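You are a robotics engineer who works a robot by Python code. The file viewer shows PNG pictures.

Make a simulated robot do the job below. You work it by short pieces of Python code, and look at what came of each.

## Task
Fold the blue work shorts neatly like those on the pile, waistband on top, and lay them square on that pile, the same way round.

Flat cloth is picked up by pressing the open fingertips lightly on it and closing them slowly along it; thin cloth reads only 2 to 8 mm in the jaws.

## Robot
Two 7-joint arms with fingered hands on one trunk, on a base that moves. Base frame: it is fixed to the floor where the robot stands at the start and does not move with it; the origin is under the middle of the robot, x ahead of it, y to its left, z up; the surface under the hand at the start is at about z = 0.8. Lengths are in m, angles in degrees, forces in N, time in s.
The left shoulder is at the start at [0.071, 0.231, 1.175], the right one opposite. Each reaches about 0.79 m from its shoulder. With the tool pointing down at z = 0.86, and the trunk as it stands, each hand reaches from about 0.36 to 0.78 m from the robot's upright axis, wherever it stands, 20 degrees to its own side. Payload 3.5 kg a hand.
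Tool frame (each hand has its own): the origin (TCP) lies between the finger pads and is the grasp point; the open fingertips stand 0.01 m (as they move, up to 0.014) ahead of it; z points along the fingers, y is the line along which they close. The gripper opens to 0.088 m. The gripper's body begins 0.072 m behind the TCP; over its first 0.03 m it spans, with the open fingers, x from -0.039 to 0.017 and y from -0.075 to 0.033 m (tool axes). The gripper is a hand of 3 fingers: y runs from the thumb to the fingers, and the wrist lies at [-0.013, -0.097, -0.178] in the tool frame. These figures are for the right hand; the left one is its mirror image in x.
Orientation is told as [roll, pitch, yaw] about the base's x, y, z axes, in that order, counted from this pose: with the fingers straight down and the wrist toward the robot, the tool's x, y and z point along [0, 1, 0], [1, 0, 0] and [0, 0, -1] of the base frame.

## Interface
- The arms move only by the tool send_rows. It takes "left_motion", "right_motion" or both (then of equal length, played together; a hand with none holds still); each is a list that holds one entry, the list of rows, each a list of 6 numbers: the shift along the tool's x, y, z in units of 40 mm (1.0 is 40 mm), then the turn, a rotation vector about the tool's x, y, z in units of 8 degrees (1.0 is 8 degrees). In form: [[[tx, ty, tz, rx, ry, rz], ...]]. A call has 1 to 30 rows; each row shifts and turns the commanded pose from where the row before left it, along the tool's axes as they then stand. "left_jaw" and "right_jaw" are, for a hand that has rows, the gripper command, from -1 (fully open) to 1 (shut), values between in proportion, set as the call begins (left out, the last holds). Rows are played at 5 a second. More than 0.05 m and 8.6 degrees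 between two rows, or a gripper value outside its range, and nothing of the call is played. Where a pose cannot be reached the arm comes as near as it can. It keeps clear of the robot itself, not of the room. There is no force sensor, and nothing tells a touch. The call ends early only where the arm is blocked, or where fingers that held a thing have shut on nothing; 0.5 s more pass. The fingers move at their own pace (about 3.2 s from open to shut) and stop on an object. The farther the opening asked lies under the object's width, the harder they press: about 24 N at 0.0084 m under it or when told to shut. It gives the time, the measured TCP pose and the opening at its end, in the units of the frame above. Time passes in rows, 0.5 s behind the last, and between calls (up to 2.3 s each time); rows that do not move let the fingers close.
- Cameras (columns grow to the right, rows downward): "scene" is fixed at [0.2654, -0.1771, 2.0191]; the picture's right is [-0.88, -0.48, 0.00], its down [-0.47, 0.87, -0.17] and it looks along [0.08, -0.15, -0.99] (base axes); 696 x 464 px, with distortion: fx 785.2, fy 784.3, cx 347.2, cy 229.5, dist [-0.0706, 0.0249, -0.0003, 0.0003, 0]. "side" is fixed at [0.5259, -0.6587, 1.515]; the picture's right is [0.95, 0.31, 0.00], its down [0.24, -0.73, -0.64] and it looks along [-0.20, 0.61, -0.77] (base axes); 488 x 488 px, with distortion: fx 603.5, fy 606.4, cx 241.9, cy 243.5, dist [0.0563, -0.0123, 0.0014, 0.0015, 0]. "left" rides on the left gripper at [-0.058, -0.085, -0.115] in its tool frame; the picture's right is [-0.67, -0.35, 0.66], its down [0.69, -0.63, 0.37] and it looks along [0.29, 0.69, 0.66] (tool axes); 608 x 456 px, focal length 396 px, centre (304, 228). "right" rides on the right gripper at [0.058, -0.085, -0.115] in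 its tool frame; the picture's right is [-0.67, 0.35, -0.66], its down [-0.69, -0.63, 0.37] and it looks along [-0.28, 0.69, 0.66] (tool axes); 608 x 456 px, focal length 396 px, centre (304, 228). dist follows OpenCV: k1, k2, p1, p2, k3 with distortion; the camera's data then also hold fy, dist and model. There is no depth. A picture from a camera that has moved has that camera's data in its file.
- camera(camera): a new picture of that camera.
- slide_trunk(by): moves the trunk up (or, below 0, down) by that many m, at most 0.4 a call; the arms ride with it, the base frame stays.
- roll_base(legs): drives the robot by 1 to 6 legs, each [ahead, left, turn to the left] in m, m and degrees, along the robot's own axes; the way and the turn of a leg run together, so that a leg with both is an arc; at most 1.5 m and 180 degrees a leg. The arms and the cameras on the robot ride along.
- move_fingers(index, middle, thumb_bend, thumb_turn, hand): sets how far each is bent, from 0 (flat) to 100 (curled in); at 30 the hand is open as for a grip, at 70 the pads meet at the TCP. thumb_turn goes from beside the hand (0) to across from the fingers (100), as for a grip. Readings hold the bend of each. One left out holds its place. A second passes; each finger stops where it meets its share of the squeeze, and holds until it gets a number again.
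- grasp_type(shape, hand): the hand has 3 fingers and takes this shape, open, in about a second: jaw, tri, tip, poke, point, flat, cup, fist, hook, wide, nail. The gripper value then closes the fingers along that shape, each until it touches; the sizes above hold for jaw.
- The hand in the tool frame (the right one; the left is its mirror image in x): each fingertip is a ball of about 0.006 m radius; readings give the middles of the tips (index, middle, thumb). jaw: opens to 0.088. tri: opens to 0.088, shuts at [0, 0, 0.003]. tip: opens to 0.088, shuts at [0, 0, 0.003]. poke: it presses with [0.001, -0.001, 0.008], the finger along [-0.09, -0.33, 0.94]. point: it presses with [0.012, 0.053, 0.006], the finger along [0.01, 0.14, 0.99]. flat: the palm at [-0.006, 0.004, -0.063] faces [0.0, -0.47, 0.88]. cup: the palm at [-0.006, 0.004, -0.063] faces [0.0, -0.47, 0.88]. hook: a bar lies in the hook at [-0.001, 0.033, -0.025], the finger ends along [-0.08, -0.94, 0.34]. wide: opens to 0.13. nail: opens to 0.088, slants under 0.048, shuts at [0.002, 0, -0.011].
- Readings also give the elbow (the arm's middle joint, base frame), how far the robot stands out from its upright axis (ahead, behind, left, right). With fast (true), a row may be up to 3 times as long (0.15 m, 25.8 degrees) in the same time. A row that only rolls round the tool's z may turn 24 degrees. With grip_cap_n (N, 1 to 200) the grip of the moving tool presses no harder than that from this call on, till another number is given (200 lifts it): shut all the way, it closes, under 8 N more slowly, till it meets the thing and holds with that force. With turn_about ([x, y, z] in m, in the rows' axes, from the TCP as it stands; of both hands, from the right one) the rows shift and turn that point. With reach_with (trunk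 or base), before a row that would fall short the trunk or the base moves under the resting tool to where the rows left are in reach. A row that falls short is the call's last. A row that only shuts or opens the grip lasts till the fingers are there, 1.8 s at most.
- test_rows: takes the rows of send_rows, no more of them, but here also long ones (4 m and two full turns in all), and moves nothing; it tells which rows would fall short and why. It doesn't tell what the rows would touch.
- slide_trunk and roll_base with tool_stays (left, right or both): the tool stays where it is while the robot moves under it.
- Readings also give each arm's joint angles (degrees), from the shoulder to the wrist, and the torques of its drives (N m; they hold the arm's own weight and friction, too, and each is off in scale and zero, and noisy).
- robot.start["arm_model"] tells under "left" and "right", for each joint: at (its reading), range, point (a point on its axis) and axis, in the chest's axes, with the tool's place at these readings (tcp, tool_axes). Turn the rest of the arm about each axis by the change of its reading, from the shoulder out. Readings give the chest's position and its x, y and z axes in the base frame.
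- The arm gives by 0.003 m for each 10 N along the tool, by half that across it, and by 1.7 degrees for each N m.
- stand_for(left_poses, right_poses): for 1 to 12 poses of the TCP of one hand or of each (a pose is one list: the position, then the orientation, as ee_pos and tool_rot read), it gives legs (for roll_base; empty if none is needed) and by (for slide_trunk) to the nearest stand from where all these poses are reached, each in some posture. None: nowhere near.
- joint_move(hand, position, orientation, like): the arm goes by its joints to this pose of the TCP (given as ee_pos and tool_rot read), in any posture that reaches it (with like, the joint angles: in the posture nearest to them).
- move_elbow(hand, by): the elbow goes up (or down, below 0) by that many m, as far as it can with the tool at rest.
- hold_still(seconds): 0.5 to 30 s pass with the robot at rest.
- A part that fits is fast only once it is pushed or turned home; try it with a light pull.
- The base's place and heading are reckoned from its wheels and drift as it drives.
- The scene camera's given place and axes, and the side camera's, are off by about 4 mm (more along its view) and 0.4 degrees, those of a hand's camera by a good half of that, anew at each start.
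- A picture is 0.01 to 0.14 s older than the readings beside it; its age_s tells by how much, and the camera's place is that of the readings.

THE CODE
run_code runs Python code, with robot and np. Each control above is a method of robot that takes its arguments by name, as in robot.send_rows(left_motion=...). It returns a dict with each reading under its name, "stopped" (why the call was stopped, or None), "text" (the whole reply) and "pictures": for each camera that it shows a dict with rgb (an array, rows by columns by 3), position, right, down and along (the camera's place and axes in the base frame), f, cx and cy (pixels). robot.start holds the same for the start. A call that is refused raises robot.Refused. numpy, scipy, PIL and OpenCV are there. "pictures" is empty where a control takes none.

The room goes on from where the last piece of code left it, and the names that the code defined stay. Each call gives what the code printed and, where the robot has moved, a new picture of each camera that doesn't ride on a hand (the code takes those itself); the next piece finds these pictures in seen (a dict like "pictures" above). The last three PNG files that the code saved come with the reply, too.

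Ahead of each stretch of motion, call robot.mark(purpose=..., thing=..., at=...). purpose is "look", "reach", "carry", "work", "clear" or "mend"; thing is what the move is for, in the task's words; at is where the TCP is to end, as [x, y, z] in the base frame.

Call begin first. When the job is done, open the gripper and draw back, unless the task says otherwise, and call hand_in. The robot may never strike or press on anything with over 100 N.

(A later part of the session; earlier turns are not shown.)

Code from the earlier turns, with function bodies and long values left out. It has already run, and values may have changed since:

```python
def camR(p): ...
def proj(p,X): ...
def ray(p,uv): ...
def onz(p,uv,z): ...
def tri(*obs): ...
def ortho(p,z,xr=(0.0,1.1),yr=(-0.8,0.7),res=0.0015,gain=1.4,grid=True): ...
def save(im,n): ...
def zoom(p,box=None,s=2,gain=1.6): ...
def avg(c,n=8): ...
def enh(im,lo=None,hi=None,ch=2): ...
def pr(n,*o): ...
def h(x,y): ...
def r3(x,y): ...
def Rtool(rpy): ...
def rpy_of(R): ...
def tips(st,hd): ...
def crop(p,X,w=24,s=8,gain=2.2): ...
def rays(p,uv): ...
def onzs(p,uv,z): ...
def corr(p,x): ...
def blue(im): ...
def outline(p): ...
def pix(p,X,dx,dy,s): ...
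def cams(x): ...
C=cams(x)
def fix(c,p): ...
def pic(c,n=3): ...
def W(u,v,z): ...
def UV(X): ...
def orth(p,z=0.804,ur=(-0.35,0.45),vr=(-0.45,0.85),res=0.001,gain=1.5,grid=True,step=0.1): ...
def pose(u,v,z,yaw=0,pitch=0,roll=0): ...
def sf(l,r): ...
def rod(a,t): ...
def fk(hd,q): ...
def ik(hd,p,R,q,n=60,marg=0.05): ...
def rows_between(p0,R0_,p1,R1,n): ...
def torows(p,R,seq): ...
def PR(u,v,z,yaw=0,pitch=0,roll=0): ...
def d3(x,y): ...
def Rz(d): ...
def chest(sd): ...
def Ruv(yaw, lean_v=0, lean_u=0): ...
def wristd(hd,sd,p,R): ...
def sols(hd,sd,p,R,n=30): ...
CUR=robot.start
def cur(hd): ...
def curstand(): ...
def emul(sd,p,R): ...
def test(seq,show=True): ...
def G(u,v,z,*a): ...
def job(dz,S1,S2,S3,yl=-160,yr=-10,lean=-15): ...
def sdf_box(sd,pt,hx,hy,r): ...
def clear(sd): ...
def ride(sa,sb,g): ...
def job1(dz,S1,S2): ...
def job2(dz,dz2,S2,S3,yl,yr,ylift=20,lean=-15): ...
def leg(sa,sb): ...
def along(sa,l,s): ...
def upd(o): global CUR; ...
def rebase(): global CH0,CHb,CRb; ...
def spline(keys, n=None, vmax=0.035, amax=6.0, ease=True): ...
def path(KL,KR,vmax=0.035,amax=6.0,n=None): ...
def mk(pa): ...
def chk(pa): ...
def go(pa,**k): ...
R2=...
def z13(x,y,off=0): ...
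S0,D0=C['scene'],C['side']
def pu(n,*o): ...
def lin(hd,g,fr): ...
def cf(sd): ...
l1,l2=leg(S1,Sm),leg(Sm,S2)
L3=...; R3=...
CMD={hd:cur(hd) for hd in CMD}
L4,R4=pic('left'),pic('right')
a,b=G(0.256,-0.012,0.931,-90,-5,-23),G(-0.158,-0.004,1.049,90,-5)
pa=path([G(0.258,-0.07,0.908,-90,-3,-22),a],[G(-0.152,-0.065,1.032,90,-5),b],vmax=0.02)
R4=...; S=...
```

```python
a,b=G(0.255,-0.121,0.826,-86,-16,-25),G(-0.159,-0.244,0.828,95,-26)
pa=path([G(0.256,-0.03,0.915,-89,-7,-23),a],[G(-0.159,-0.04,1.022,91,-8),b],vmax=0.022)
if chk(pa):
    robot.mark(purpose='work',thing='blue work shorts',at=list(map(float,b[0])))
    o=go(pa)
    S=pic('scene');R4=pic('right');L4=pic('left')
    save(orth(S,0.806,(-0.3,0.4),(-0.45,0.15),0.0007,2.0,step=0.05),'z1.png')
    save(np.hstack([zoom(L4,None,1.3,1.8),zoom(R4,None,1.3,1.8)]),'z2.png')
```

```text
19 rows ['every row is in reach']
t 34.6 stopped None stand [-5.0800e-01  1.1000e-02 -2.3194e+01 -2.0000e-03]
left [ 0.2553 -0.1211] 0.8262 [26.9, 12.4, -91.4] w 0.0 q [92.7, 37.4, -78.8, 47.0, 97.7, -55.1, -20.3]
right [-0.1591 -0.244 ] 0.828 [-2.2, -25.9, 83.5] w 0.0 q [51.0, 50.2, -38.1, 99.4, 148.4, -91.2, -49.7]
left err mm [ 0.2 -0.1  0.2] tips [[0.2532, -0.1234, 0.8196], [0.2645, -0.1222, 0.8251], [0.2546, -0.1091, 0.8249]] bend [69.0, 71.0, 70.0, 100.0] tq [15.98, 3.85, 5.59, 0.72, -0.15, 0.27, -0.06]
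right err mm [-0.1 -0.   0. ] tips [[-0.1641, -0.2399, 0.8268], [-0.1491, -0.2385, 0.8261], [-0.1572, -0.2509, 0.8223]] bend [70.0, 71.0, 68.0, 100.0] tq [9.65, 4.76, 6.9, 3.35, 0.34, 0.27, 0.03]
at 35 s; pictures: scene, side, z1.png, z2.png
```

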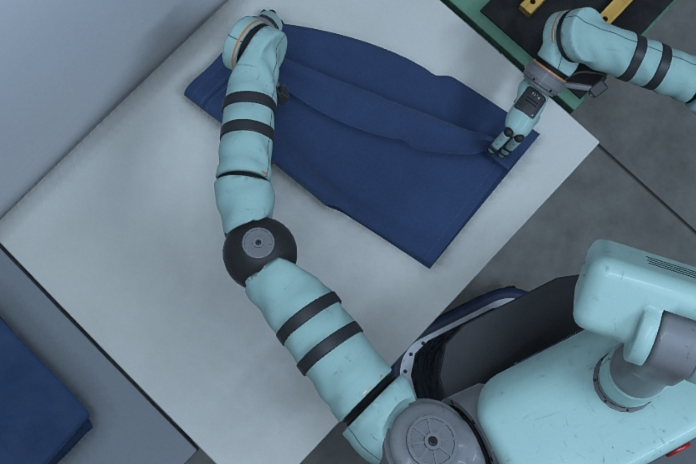

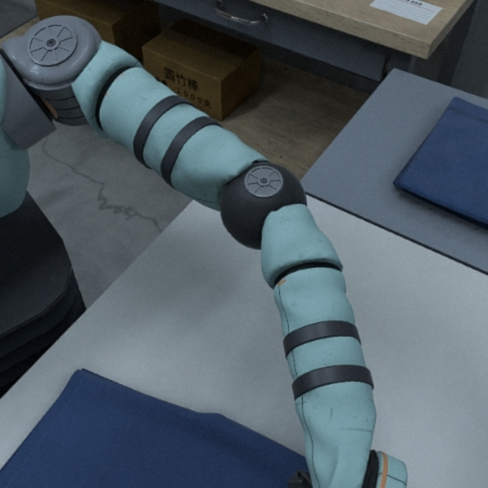

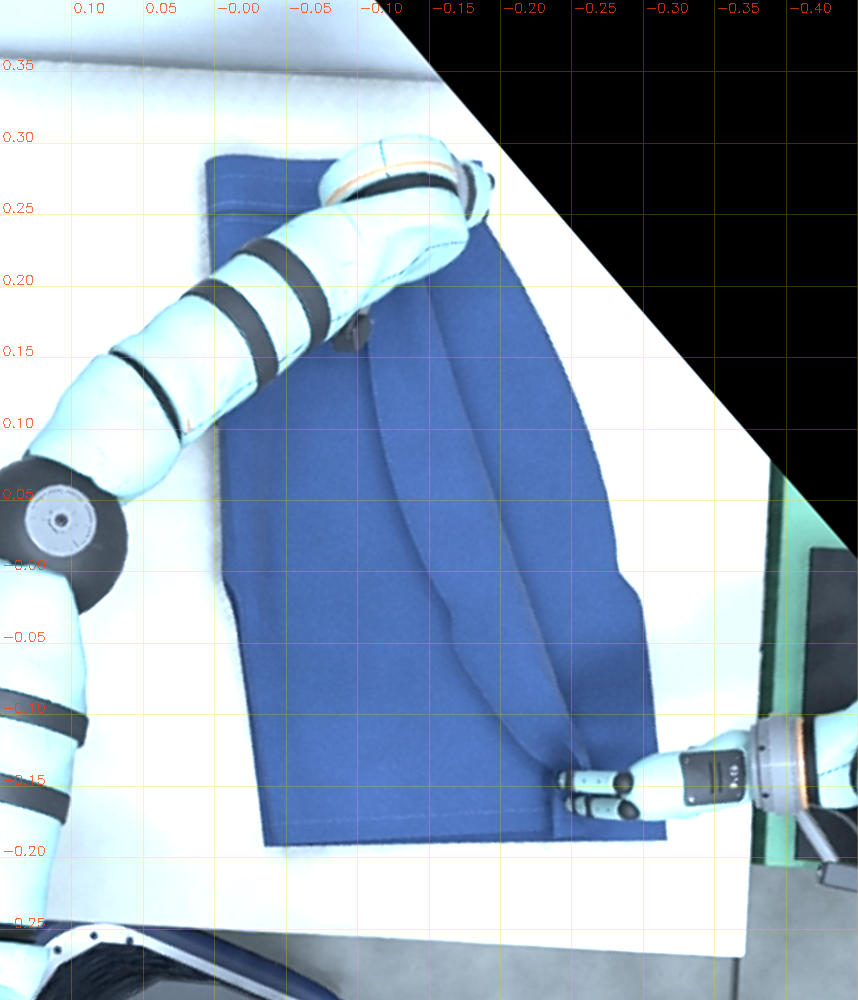

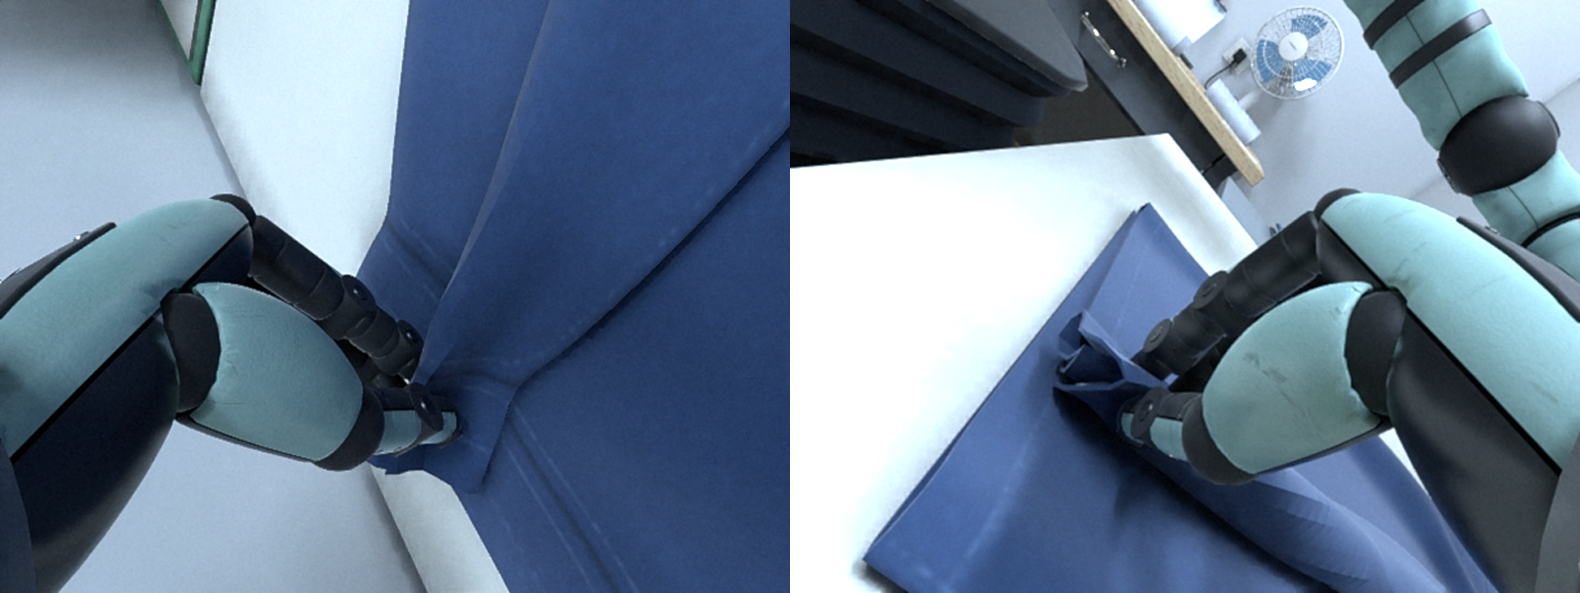

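```python
a,b=G(0.255,-0.126,0.828,-84,-2,-25),G(-0.159,-0.25,0.828,95,-8)
fr=[0,0,0.1,0.25,0.45,0.65,0.85,1,1,1]
pa={'left':lin('left',a,fr),'right':lin('right',b,fr)}
if chk(pa):
    robot.mark(purpose='clear',thing='blue work shorts',at=list(map(float,b[0])))
    o=go(pa,left_jaw=-0.5,right_jaw=-0.5)
    S=pic('scene');R4=pic('right');L4=pic('left')
    save(orth(S,0.806,(-0.3,0.4),(-0.45,0.15),0.0007,2.0,step=0.05),'z1.png')
    save(np.hstack([zoom(L4,None,1.3,1.8),zoom(R4,None,1.3,1.8)]),'z2.png')
```

```text
10 rows ['every row is in reach']
t 37.4 stopped None stand [-5.0800e-01  1.1000e-02 -2.3194e+01 -1.0000e-03]
left [ 0.2549 -0.1261] 0.8278 [25.2, -0.7, -95.6] w 0.0658 q [87.1, 43.4, -73.4, 53.8, 102.0, -42.6, -31.2]
right [-0.1588 -0.2501] 0.8279 [-0.6, -8.0, 83.1] w 0.0658 q [59.3, 53.1, -44.7, 106.3, 135.8, -91.1, -36.8]
left err mm [-0.1 -0.1 -0.2] tips [[0.2563, -0.1654, 0.8229], [0.2677, -0.1643, 0.8297], [0.2509, -0.0869, 0.8252]] bend [39.0, 40.0, 41.0, 99.0] tq [15.79, 3.17, 5.88, 1.22, 0.02, 0.35, -0.05]
right err mm [ 0.2 -0.1 -0.1] tips [[-0.1667, -0.2112, 0.8291], [-0.1531, -0.21, 0.8304], [-0.1557, -0.2893, 0.8208]] bend [40.0, 40.0, 41.0, 99.0] tq [9.18, 4.45, 7.29, 2.29, 0.31, 0.29, -0.01]
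at 37 s; pictures: scene, side, z1.png, z2.png
```

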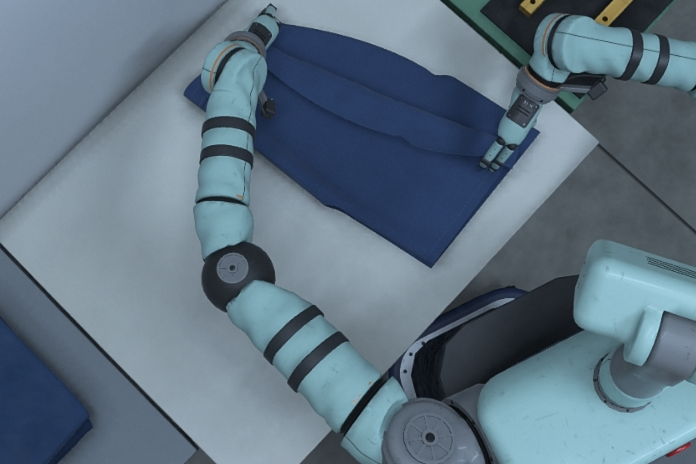

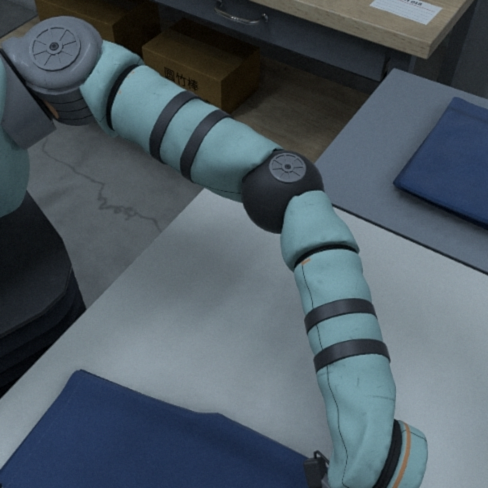

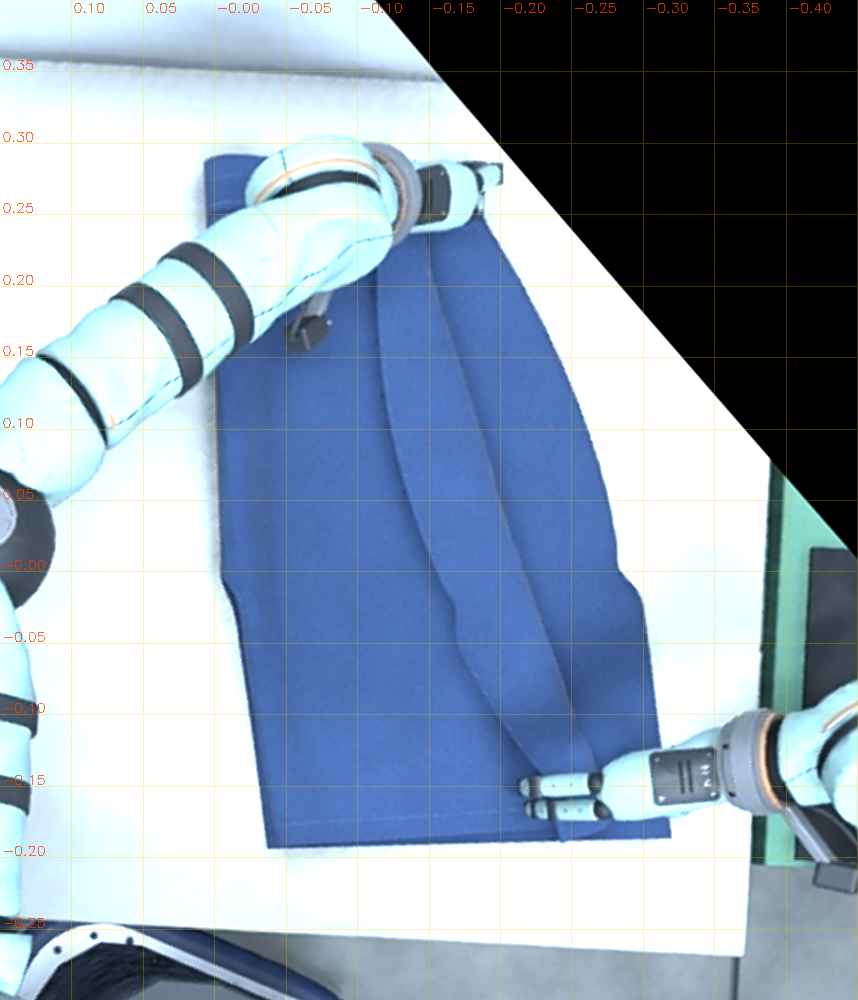

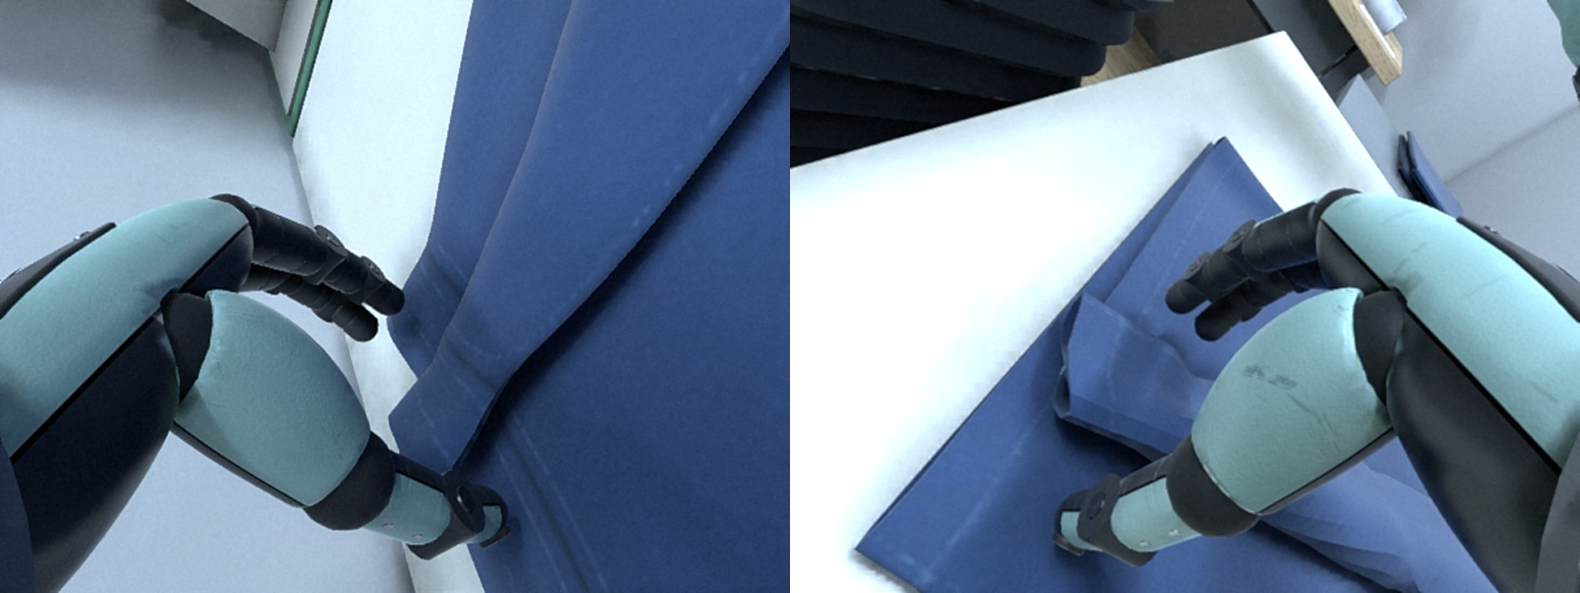

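```python
def s_or(x,y,z=0.806,ur=(-0.3,0.4),vr=(-0.45,0.15),res=0.0007): return tuple(proj(S,W(ur[1]-y*res,vr[1]-x*res,z)))
pu('hem flap corner',(R4,z13(1083,293,790)),(S,s_or(563,843)))
pu('R hem corner',(R4,z13(855,548,790)),(S,s_or(671,837)))
pu('inner corner',(R4,z13(1225,137,790)),(S,s_or(268,848)))
for z in (0.815,0.825,0.835): print(z,UV(onz(L4,z13(512,374),z)).round(3),UV(onz(L4,z13(388,418),z)).round(3),UV(onz(L4,z13(700,160),z)).round(3))
save(zoom(L4,(250,180,480,456),4,2.4),'z1.png'); save(zoom(R4,(150,170,400,440),4,2.0),'z2.png')
```

```text
hem flap corner [-0.1915 -0.2386] 0.8222 [0.0016 0.0016]
R hem corner [-0.1878 -0.319 ] 0.8066 [0.002 0.002]
inner corner [-0.1932 -0.0365] 0.8129 [0.0003 0.0003]
0.815 [ 0.231 -0.114] [ 0.298 -0.144] [ 0.165 -0.112]
0.825 [ 0.222 -0.107] [ 0.281 -0.134] [ 0.163 -0.105]
0.835 [ 0.212 -0.1  ] [ 0.264 -0.124] [ 0.161 -0.099]
at 37 s; pictures: z1.png, z2.png
```

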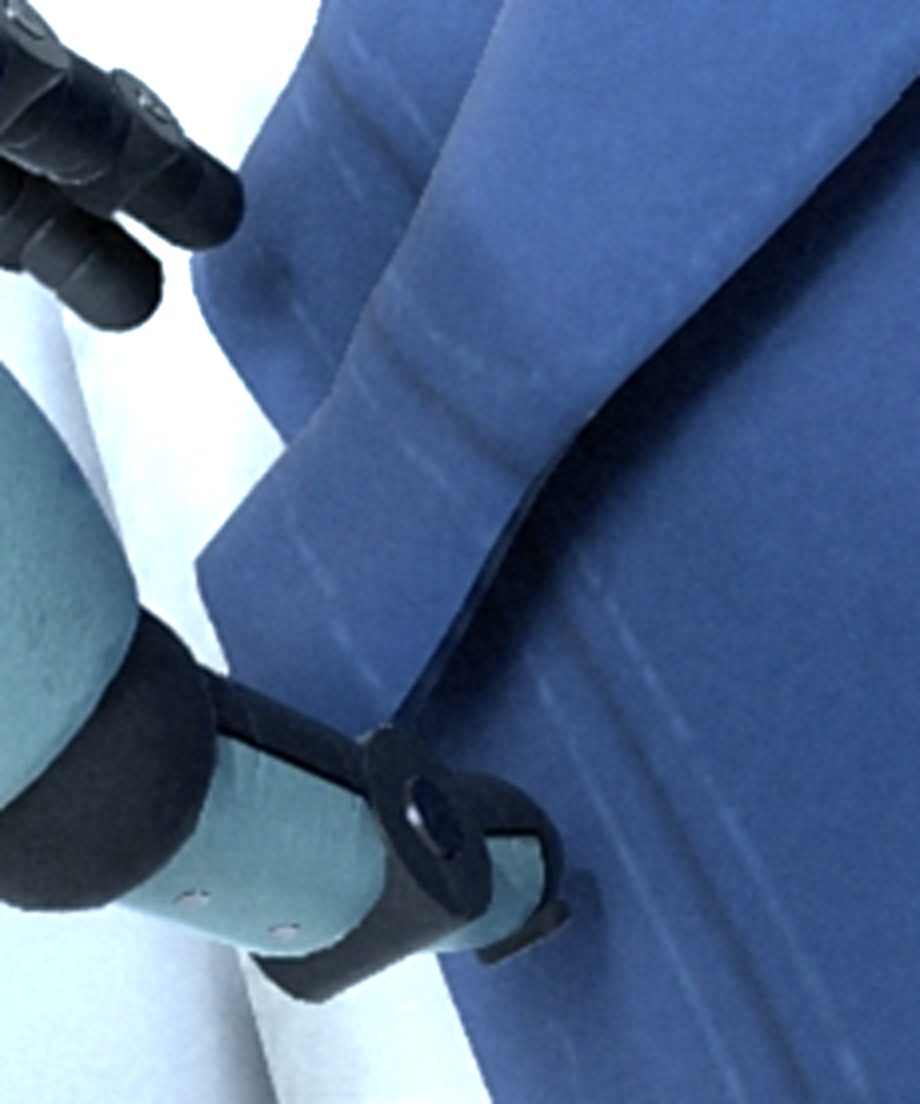

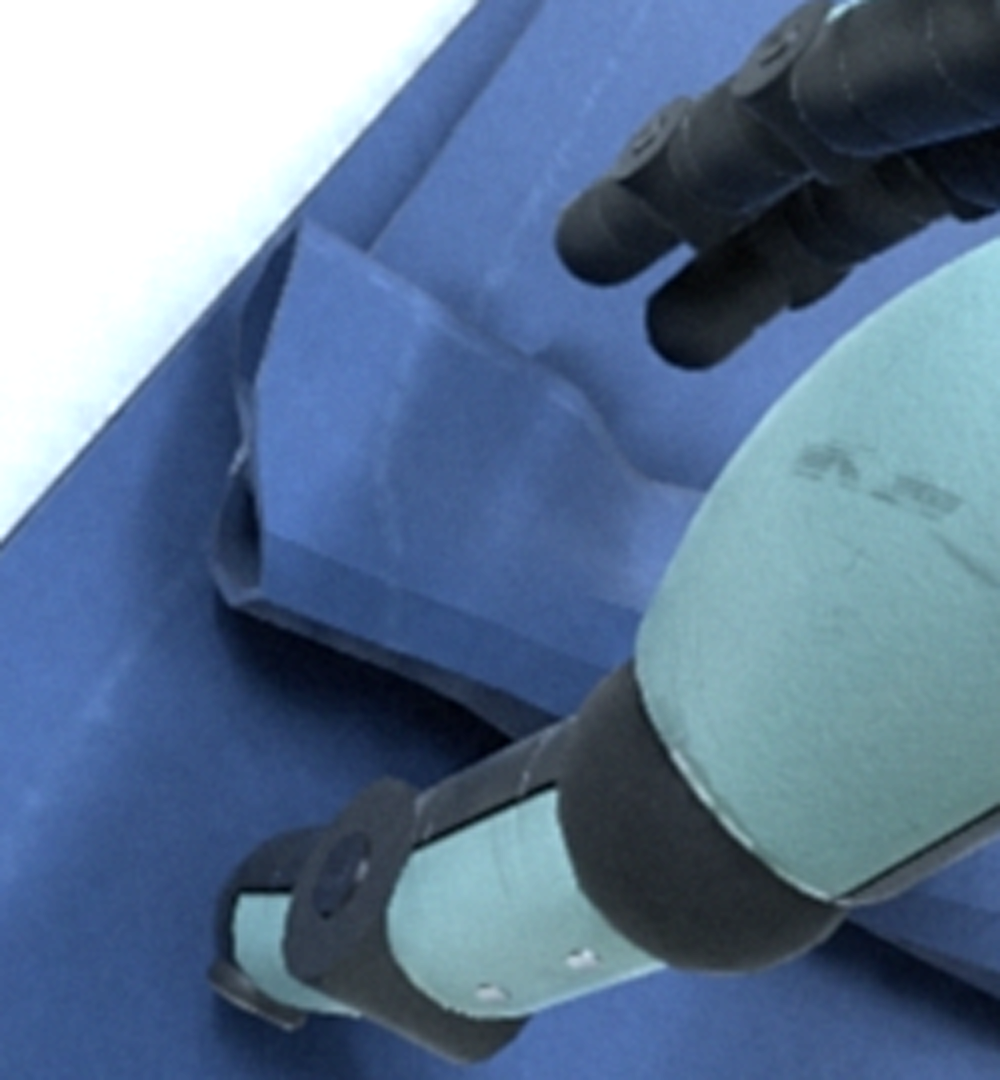

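```python
def bytip(hd,i,u,v,z,*a):
    R=Ruv(*a); t=np.array(CUR[hd+'_fingertips']); t=t[i] if np.isscalar(i) else t[i].mean(0)
    return W(u,v,z)-R@t,R
KL=[bytip('left',2,0.243,-0.088,0.8175,-86,9,-25),bytip('left',2,0.236,-0.14,0.817,-86,10,-25),bytip('left',2,0.228,-0.215,0.819,-86,12,-25)]
KR=[bytip('right',[0,1],-0.162,-0.213,0.8165,95,8),bytip('right',[0,1],-0.16,-0.265,0.8165,95,8),bytip('right',[0,1],-0.155,-0.325,0.8175,95,8)]
pa=path(KL,KR,vmax=0.012,amax=4)
if chk(pa):
    robot.mark(purpose='work',thing='blue work shorts',at=list(map(float,KR[-1][0])))
    o=go(pa)
    S=pic('scene');R4=pic('right');L4=pic('left')
    save(orth(S,0.806,(-0.3,0.4),(-0.45,0.15),0.0007,2.0,step=0.05),'z1.png')
    save(np.hstack([zoom(L4,None,1.3,1.8),zoom(R4,None,1.3,1.8)]),'z2.png')
```

```text
19 rows ['every row is in reach']
t 42.2 stopped None stand [-5.0800e-01  1.1000e-02 -2.3194e+01 -1.0000e-03]
left [ 0.227  -0.2531] 0.8293 [24.9, -12.3, -103.6] w 0.0658 q [87.4, 22.1, -58.1, 30.0, 111.6, -40.4, -57.1]
right [-0.1543 -0.3643] 0.826 [0.6, 7.6, 83.1] w 0.0656 q [64.4, 62.5, -48.1, 100.1, 136.6, -101.4, -39.9]
left err mm [ 0.4 -0.1 -0.4] tips [[0.2229, -0.2924, 0.8324], [0.2344, -0.2915, 0.839], [0.2285, -0.215, 0.8188]] bend [39.0, 40.0, 41.0, 99.0] tq [16.28, 2.89, 4.14, 2.68, 0.18, 0.35, -0.02]
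right err mm [-0.5 -0.7 -0.6] tips [[-0.1622, -0.3265, 0.8166], [-0.1484, -0.325, 0.8178], [-0.1513, -0.4039, 0.8297]] bend [40.0, 40.0, 41.0, 99.0] tq [10.1, 5.28, 7.81, 1.25, 0.24, 0.17, -0.03]
at 42 s; pictures: scene, side, z1.png, z2.png
```

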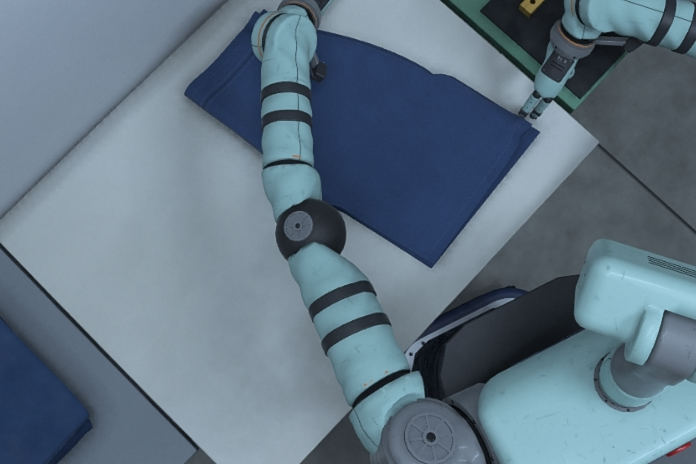

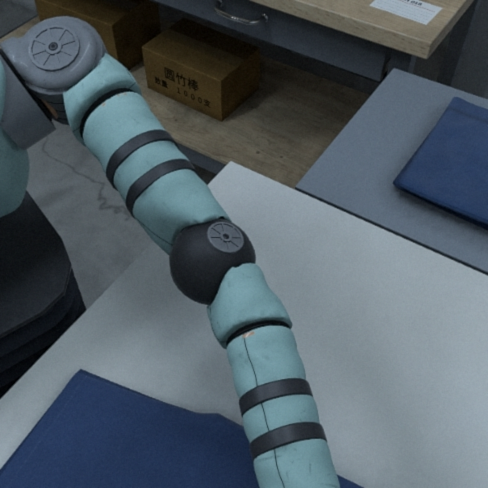

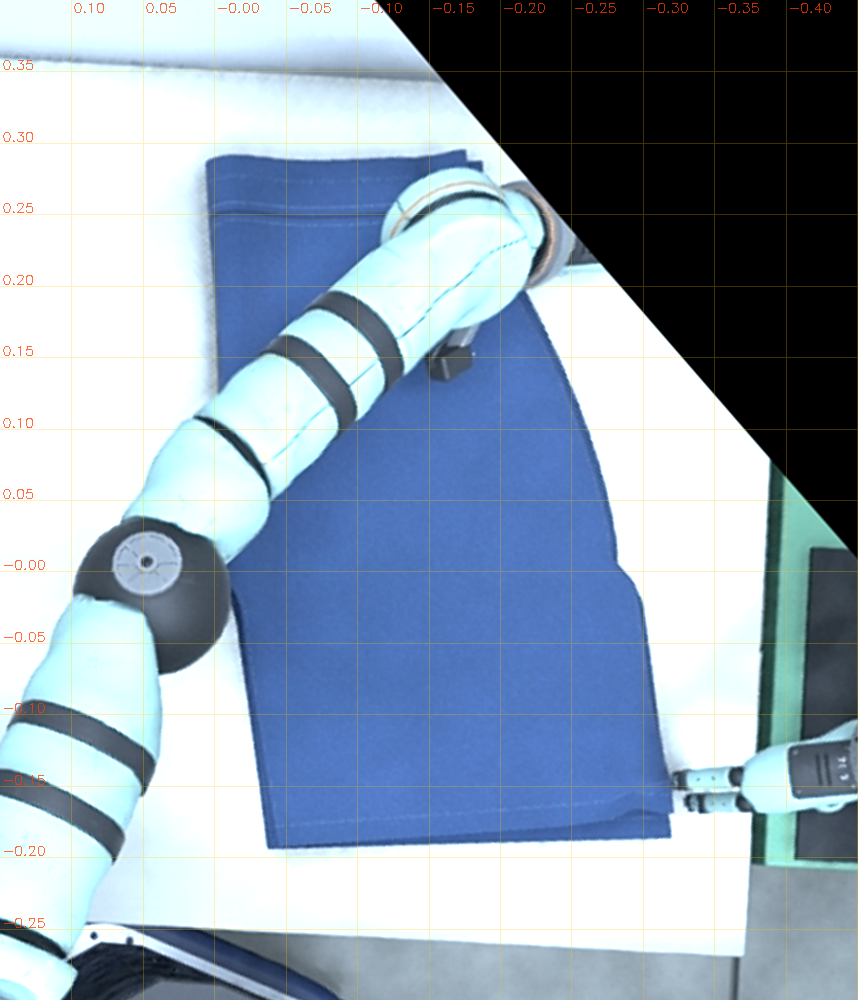

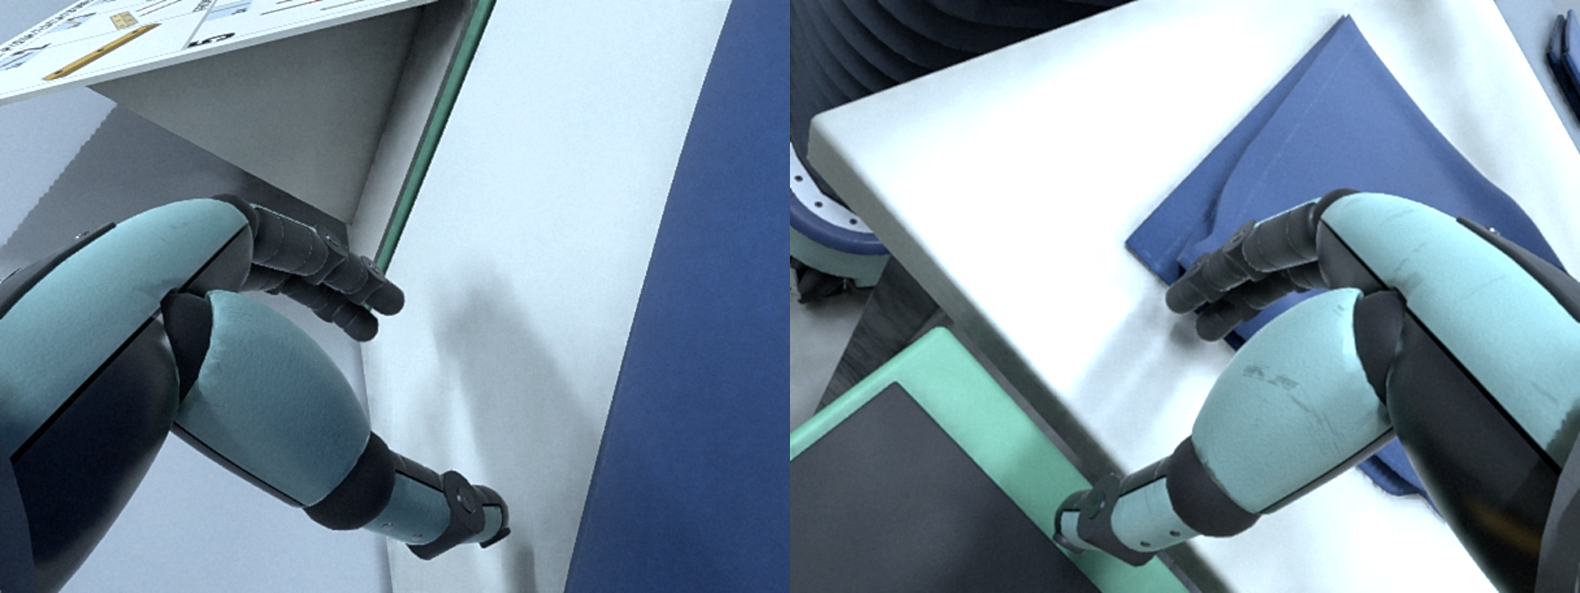

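```python
pu('bench corner top',(R2,z13(1416,46,790)),(D0,d3(1290,133)))
pu('bench corner low',(R2,z13(1390,68,790)),(D0,d3(1282,175)))
pu('grey FL',(R2,z13(1336,54,790)),(D0,d3(1210,213)))
for z in (0.0,0.15,0.2): print('bench leg/shelf',z,UV(onz(R2,z13(1123,178,790),z)).round(3),UV(onz(R2,z13(1000,178,790),z)).round(3),UV(onz(D0,d3(600,500),z)).round(3))
save(zoom(R2,(200,0,480,220),4,2.4),'z1.png')
D=pic('side',6)
save(np.hstack([orth(D,0.823,(-0.02,0.4),(0.42,0.8),0.0007,2.0,step=0.05),orth(S,0.823,(-0.02,0.4),(0.42,0.8),0.0007,2.0,step=0.05),orth(C['left'],0.823,(-0.02,0.4),(0.42,0.8),0.0007,2.2,step=0.05)]),'z2.png')
```

```text
bench corner top [-0.0283  0.8165] 0.8621 [0.0013 0.0013]
bench corner low [-0.0257  0.8179] 0.8307 [0.0003 0.0003]
grey FL [-0.0699  0.8256] 0.7891 [0.0057 0.0057]
bench leg/shelf 0.0 [-0.051  1.365] [-0.283  1.059] [-0.762  1.069]
bench leg/shelf 0.15 [-0.078  1.184] [-0.274  0.926] [-0.669  0.937]
bench leg/shelf 0.2 [-0.087  1.124] [-0.271  0.882] [-0.638  0.893]
at 42 s; pictures: z1.png, z2.png
```

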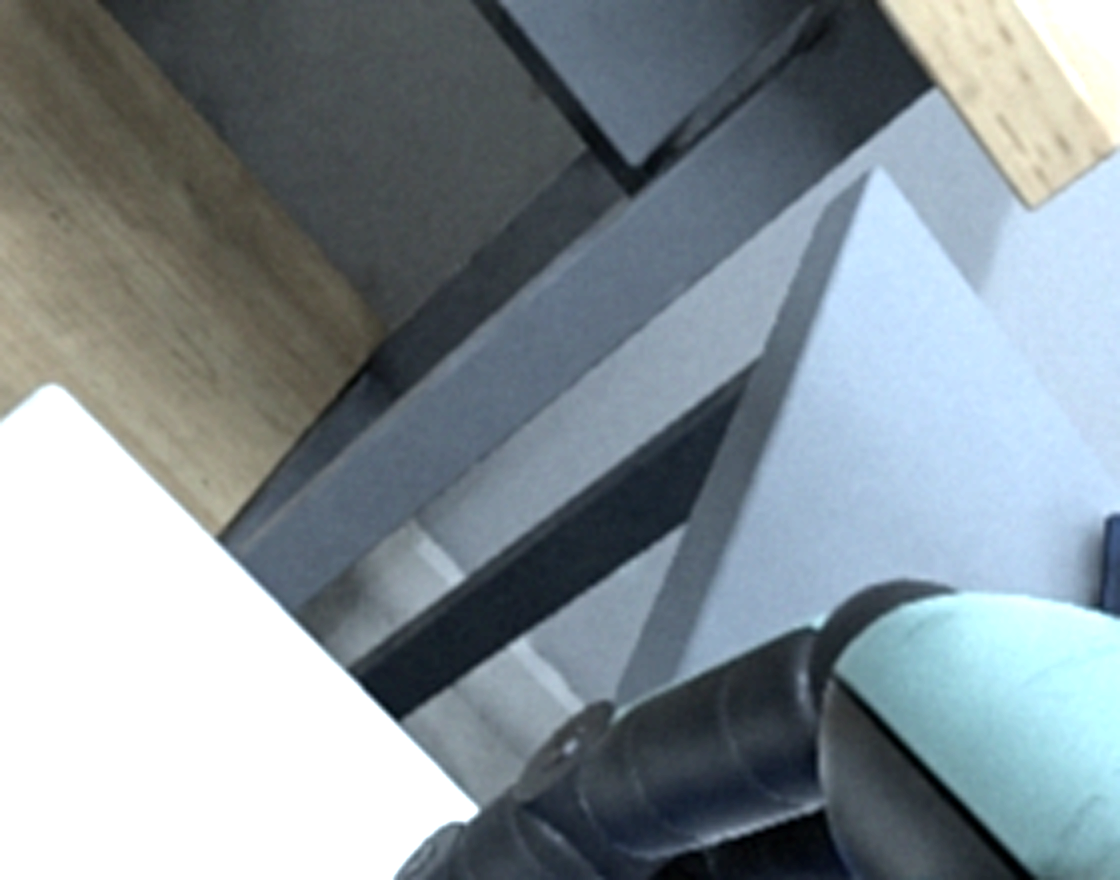

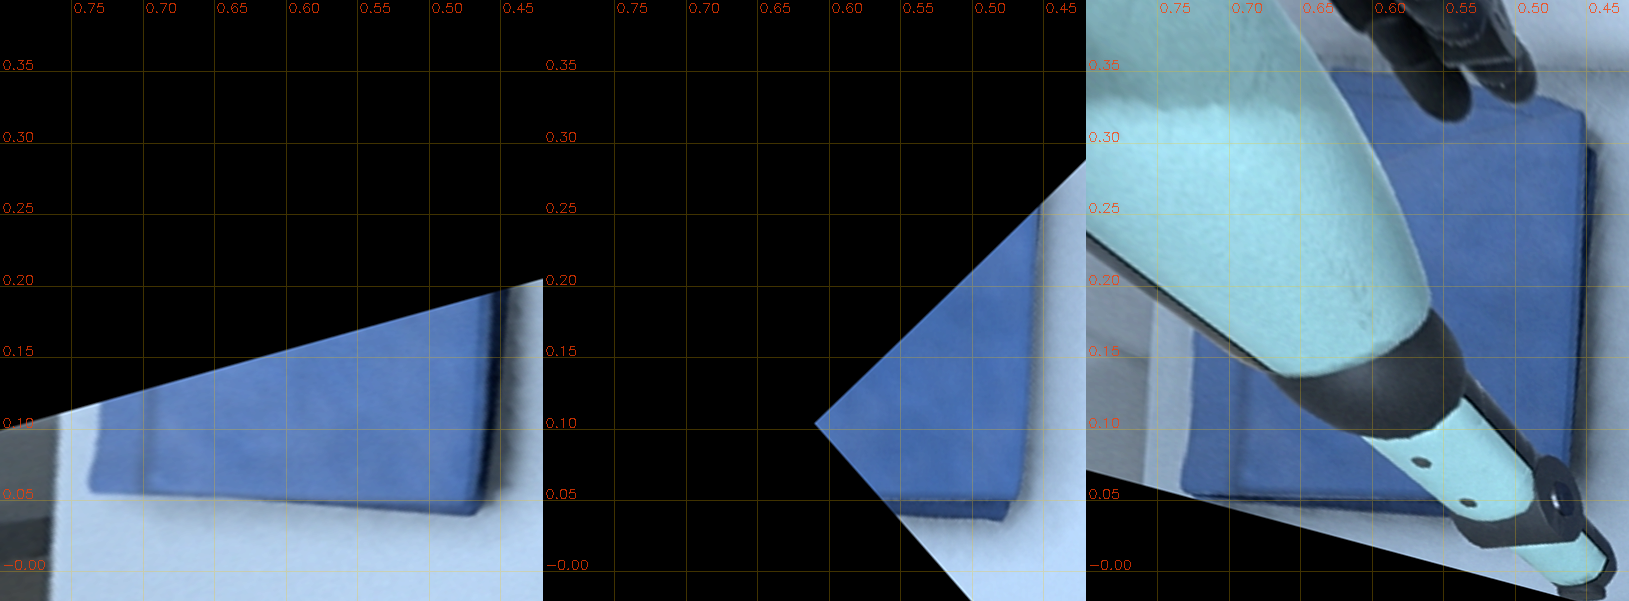

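```python
rebase()
Q=np.array([0.049,0.468]); ROT=87.3
e1=np.array([np.cos(np.radians(ROT-90)),np.sin(np.radians(ROT-90))]); e2=np.array([-e1[1],e1[0]])
def PL(s,t,z,*a):
    q=Q+s*e1+t*e2; return G(q[0],q[1],z,*a)
S2=curstand(); sL,sR=0.038,0.229
foot=[(-0.208,v) for v in np.arange(0.31,0.381,0.01)]+[(u,0.38) for u in np.arange(-0.2,0.2,0.02)]
bench=[(u,0.875) for u in np.arange(-0.9,0,0.02)]
def job3(S3,yl,yr,tw=25):
    S3=(*S3,0)
    c=np.array([0.02,-0.135]); d=Rz(tw)[:2,:2]@np.array([0,0.0955])
    seq=[(S2,G(0.16,-0.17,0.90,-115,5,-12),G(-0.08,-0.32,0.90,55)),
     (S2,G(0.043,-0.041,0.86,yl),G(0.043,-0.232,0.86,yr)),
     (S2,G(0.043,-0.041,0.813,yl),G(0.043,-0.232,0.813,yr)),
     (S2,G(0.043,-0.041,0.95,yl,5,-5),G(0.043,-0.232,0.95,yr)),
     (S2,G(*(c+d),1.09,yl+tw,10,-5),G(*(c-d),1.09,yr+tw)),
     (S3,PL(sL,0.29,1.08,yl+ROT,0,-12),PL(sR,0.29,1.08,yr+ROT,0,-12)),
     (S3,PL(sL,0.26,1.02,yl+ROT,0,-12),PL(sR,0.26,1.02,yr+ROT,0,-12)),
     (S3,PL(sL,0.025,0.845,yl+ROT,-15,-12),PL(sR,0.025,0.845,yr+ROT,-20,-12)),
     (S3,PL(sL,-0.04,0.86,yl+ROT,0,-12),PL(sR,-0.04,0.86,yr+ROT,0,-12))]
    print(S3,yl,yr,clear(S3),cf(S3),[ (round(float(wristd('left',s[0],*s[1])),2),round(float(wristd('right',s[0],*s[2])),2)) for s in seq])
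    return seq
for S3 in [(-0.44,0.54,28),(-0.45,0.52,25),(-0.44,0.52,20)]:
    for yl in (-170,-160,-150):
        test(job3(S3,yl,-5))
```

```text
(-0.44, 0.54, 28, 0) -170 -5 (np.float64(0.051), np.float64(0.052), np.float64(0.07)) 0.05 [(0.56, 0.41), (0.51, 0.46), (0.52, 0.46), (0.5, 0.46), (0.45, 0.52), (0.56, 0.59), (0.54, 0.56), (0.57, 0.5), (0.58, 0.48)]
left hand would fall short: row 4, 5, 8, 9 (row 4: joint 5 at its end (1 is at the shoulder); short by 0.028 m and 1.0 degrees; no clear posture reaches the last pose from here; it does with the base 0.0 m ahead and -0.1 to the left; it does with the tool turned by [-15.0, 3.0, -2.0] degrees about the base axes; with reach_with the robot looks for a place from which the rows are in reach)
(-0.44, 0.54, 28, 0) -160 -5 (np.float64(0.051), np.float64(0.052), np.float64(0.07)) 0.05 [(0.56, 0.41), (0.51, 0.46), (0.51, 0.46), (0.49, 0.46), (0.43, 0.52), (0.54, 0.59), (0.52, 0.56), (0.55, 0.5), (0.56, 0.48)]
left hand would fall short: row 8, 9 (row 8: the arm would meet the robot's body; short by 0.023 m and 1.0 degrees; no clear posture reaches the last pose from here; it does with the base 0.0 m ahead and -0.1 to the left; it does with the tool turned by [-15.0, 0.0, -1.0] degrees about the base axes; with reach_with the robot looks for a place from which the rows are in reach)
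(-0.44, 0.54, 28, 0) -150 -5 (np.float64(0.051), np.float64(0.052), np.float64(0.07)) 0.05 [(0.56, 0.41), (0.49, 0.46), (0.5, 0.46), (0.48, 0.46), (0.42, 0.52), (0.52, 0.59), (0.5, 0.56), (0.54, 0.5), (0.55, 0.48)]
left hand would fall short: row 8, 9 (row 8: the arm would meet the robot's body; short by 0.021 m and 1.0 degrees; no clear posture reaches the last pose from here; it does with the base 0.0 m ahead and -0.1 to the left; it does with the tool turned by [-15.0, -3.0, -1.0] degrees about the base axes; with reach_with the robot looks for a place from which the rows are in reach)
(-0.45, 0.52, 25, 0) -170 -5 (np.float64(0.034), np.float64(0.03), np.float64(0.095)) 0.029 [(0.56, 0.41), (0.51, 0.46), (0.52, 0.46), (0.5, 0.46), (0.45, 0.52), (0.55, 0.62), (0.53, 0.59), (0.56, 0.52), (0.56, 0.5)]
left hand would fall short: row 4, 5, 9 (row 4: joint 5 at its end (1 is at the shoulder); short by 0.028 m and 1.0 degrees; no clear posture reaches the last pose from here; it does with the base 0.1 m ahead and 0.0 to the left; it does with the tool turned by [-12.0, -9.0, 0.0] degrees about the base axes; with reach_with the robot looks for a place from which the rows are in reach)
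right hand would fall short: row 6, 7 (row 6: the arm is stretched; short by 0.04 m and 4.0 degrees; another posture of the arm reaches the last pose; with reach_with the robot looks for a place from which the rows are in reach)
(-0.45, 0.52, 25, 0) -160 -5 (np.float64(0.034), np.float64(0.03), np.float64(0.095)) 0.029 [(0.56, 0.41), (0.51, 0.46), (0.51, 0.46), (0.49, 0.46), (0.43, 0.52), (0.54, 0.62), (0.52, 0.59), (0.54, 0.52), (0.55, 0.5)]
right hand would fall short: row 6, 7 (row 6: the arm is stretched; short by 0.04 m and 4.0 degrees; another posture of the arm reaches the last pose; with reach_with the robot looks for a place from which the rows are in reach)
(-0.45, 0.52, 25, 0) -150 -5 (np.float64(0.034), np.float64(0.03), np.float64(0.095)) 0.029 [(0.56, 0.41), (0.49, 0.46), (0.5, 0.46), (0.48, 0.46), (0.42, 0.52), (0.52, 0.62), (0.5, 0.59), (0.53, 0.52), (0.54, 0.5)]
right hand would fall short: row 6, 7 (row 6: the arm is stretched; short by 0.04 m and 4.0 degrees; another posture of the arm reaches the last pose; with reach_with the robot looks for a place from which the rows are in reach)
(-0.44, 0.52, 20, 0) -170 -5 (np.float64(0.021), np.float64(0.012), np.float64(0.104)) 0.011 [(0.56, 0.41), (0.51, 0.46), (0.52, 0.46), (0.5, 0.46), (0.45, 0.52), (0.52, 0.63), (0.5, 0.6), (0.53, 0.52), (0.54, 0.5)]
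left hand would fall short: row 4, 5 (row 4: joint 5 at its end (1 is at the shoulder); short by 0.028 m and 1.0 degrees; the last pose is in reach with the trunk moved by -0.1 m; with reach_with the robot looks for a place from which the rows are in reach)
right hand would fall short: row 6, 7 (row 6: the arm is stretched; short by 0.049 m and 7.0 degrees; another posture of the arm reaches the last pose; with reach_with the robot looks for a place from which the rows are in reach)
(-0.44, 0.52, 20, 0) -160 -5 (np.float64(0.021), np.float64(0.012), np.float64(0.104)) 0.011 [(0.56, 0.41), (0.51, 0.46), (0.51, 0.46), (0.49, 0.46), (0.43, 0.52), (0.51, 0.63), (0.49, 0.6), (0.51, 0.52), (0.52, 0.5)]
right hand would fall short: row 6, 7 (row 6: the arm is stretched; short by 0.049 m and 7.0 degrees; another posture of the arm reaches the last pose; with reach_with the robot looks for a place from which the rows are in reach)
(-0.44, 0.52, 20, 0) -150 -5 (np.float64(0.021), np.float64(0.012), np.float64(0.104)) 0.011 [(0.56, 0.41), (0.49, 0.46), (0.5, 0.46), (0.48, 0.46), (0.42, 0.52), (0.49, 0.63), (0.47, 0.6), (0.5, 0.52), (0.51, 0.5)]
right hand would fall short: row 6, 7 (row 6: the arm is stretched; short by 0.049 m and 7.0 degrees; another posture of the arm reaches the last pose; with reach_with the robot looks for a place from which the rows are in reach)
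at 42 s; pictures: scene, side
```

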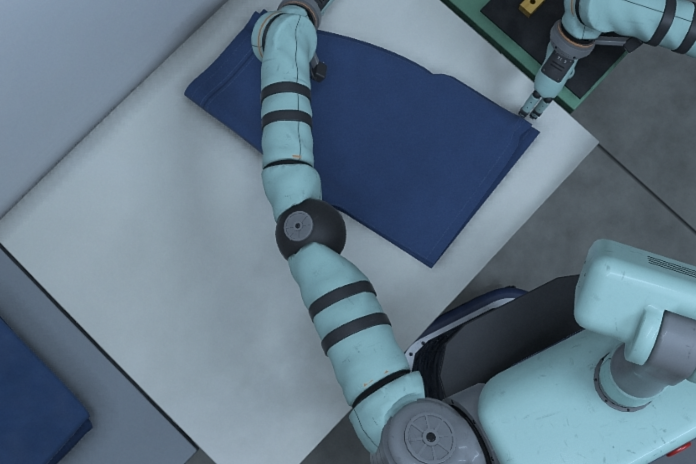

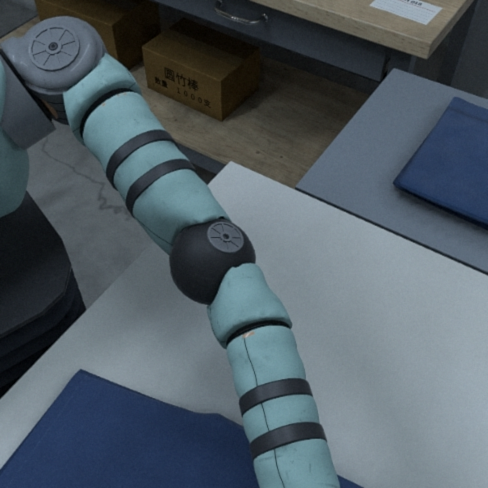

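```python
def job4(S3,yl,yr,tw=25,lv=0,lu=-5):
    S3=(*S3,0)
    c=np.array([0.02,-0.135]); d=Rz(tw)[:2,:2]@np.array([0,0.0955])
    seq=[(S2,G(0.16,-0.17,0.90,-115,5,-12),G(-0.08,-0.32,0.90,55)),
     (S2,G(0.043,-0.041,0.813,yl),G(0.043,-0.232,0.813,yr)),
     (S2,G(0.043,-0.041,0.95,yl,5,-5),G(0.043,-0.232,0.95,yr)),
     (S2,G(*(c+d),1.07,yl+tw,10,-5),G(*(c-d),1.07,yr+tw)),
     (S3,PL(sL,0.275,1.06,yl+ROT,0,lu),PL(sR,0.275,1.06,yr+ROT,-15,-18)),
     (S3,PL(sL,0.25,1.02,yl+ROT,0,lu),PL(sR,0.25,1.02,yr+ROT,-15,-16)),
     (S3,PL(sL,0.025,0.845,yl+ROT,lv,lu),PL(sR,0.025,0.845,yr+ROT,-22,-5)),
     (S3,PL(sL,-0.04,0.86,yl+ROT,12,lu),PL(sR,-0.04,0.86,yr+ROT,0,-5))]
    print(S3,yl,yr,lv,lu,cf(S3),[ (round(float(wristd('left',s[0],*s[1])),2),round(float(wristd('right',s[0],*s[2])),2)) for s in seq[4:]])
    return seq
for S3 in [(-0.45,0.53,25),(-0.445,0.54,23),(-0.44,0.53,27)]:
    for yl,lv,lu in ((-163,0,-5),(-163,-15,-10)):
        test(job4(S3,yl,-5,25,lv,lu))
```

```text
(-0.45, 0.53, 25, 0) -163 -5 0 -5 0.038 [(0.55, 0.57), (0.54, 0.55), (0.56, 0.54), (0.57, 0.52)]
every row is in reach
(-0.45, 0.53, 25, 0) -163 -5 -15 -10 0.038 [(0.54, 0.57), (0.53, 0.55), (0.56, 0.54), (0.56, 0.52)]
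every row is in reach
(-0.445, 0.54, 23, 0) -163 -5 0 -5 0.04 [(0.54, 0.57), (0.53, 0.55), (0.55, 0.54), (0.56, 0.52)]
every row is in reach
(-0.445, 0.54, 23, 0) -163 -5 -15 -10 0.04 [(0.52, 0.57), (0.51, 0.55), (0.55, 0.54), (0.55, 0.52)]
every row is in reach
(-0.44, 0.53, 27, 0) -163 -5 0 -5 0.039 [(0.55, 0.55), (0.54, 0.54), (0.55, 0.52), (0.57, 0.51)]
left hand would fall short: row 8 (row 8: the arm would meet the robot's body; short by 0.007 m and 1.0 degrees; no clear posture reaches the last pose from here; it does with the base 0.1 m ahead and 0.0 to the left; it does with the tool turned by [-11.0, -10.0, 3.0] degrees about the base axes; with reach_with the robot looks for a place from which the rows are in reach)
(-0.44, 0.53, 27, 0) -163 -5 -15 -10 0.039 [(0.54, 0.55), (0.52, 0.54), (0.56, 0.52), (0.55, 0.51)]
left hand would fall short: row 7 (row 7: the arm would meet the robot's body; short by 0.01 m and 1.0 degrees; another posture of the arm reaches the last pose; with reach_with the robot looks for a place from which the rows are in reach)
at 42 s; pictures: scene, side
```

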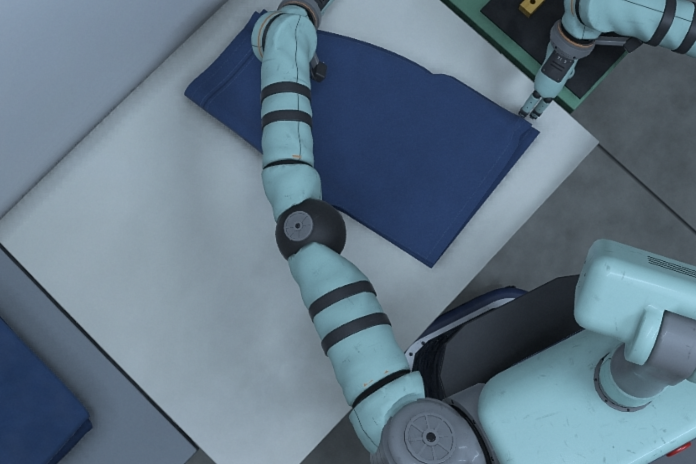

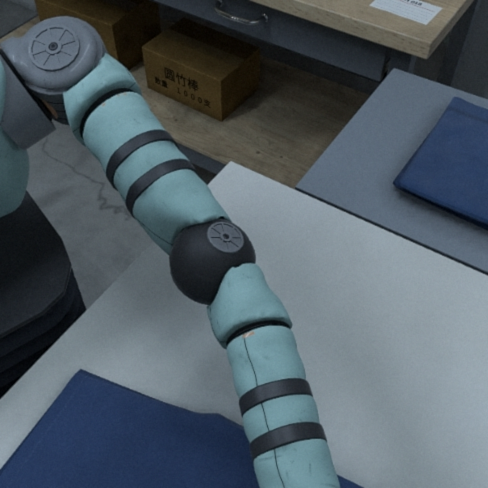

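```python
YL,YR=-163,-5
pa=path([G(0.215,-0.24,0.865,-92,11,-22),G(0.13,-0.12,0.89,-128,5,-10),G(0.043,-0.04,0.85,YL)],
        [G(-0.148,-0.36,0.862,88,6),G(-0.05,-0.30,0.89,42),G(0.043,-0.23,0.85,YR)],vmax=0.03,amax=6.5)
if chk(pa):
    robot.mark(purpose='reach',thing='blue work shorts',at=list(map(float,W(0.043,-0.04,0.815))))
    o=go(pa,left_jaw=-0.68,right_jaw=-0.68)
    S=pic('scene');R4=pic('right');L4=pic('left')
    save(orth(S,0.807,(-0.3,0.4),(-0.45,0.15),0.0007,2.0,step=0.05),'z1.png')
    save(np.hstack([zoom(L4,None,1.3,1.8),zoom(R4,None,1.3,1.8)]),'z2.png')
    save(np.hstack([orth(p,0.807,(-0.25,0.35),(-0.35,0.05),0.0007,2.0,step=0.05) for p in (L4,R4)]),'z3.png')
```

```text
20 rows ['every row is in reach']
t 47.4 stopped None stand [-5.0800e-01  1.1000e-02 -2.3194e+01  0.0000e+00]
left [ 0.0438 -0.0407] 0.8497 [0.1, -0.1, -174.8] w 0.0734 q [82.5, 51.1, -63.4, 73.5, 158.2, -116.8, -60.5]
right [ 0.0432 -0.2307] 0.8494 [-0.1, 0.2, -17.0] w 0.0734 q [84.7, 35.5, -64.4, 91.2, 72.2, -85.0, 81.5]
left err mm [ 0.7 -0.8 -0.3] tips [[0.0016, -0.0487, 0.8455], [0.0059, -0.0623, 0.847], [0.0855, -0.0275, 0.8472]] bend [36.0, 37.0, 37.0, 98.0] tq [13.83, 3.86, 6.8, 2.02, 0.24, 0.22, -0.02]
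right err mm [ 0.1 -0.7 -0.6] tips [[0.0861, -0.2292, 0.8469], [0.0855, -0.244, 0.8457], [-0.0006, -0.2273, 0.8478]] bend [36.0, 36.0, 37.0, 98.0] tq [12.91, 3.54, 8.11, 1.89, -0.14, 0.0, 0.03]
at 47 s; pictures: scene, side, z1.png, z2.png, z3.png
```

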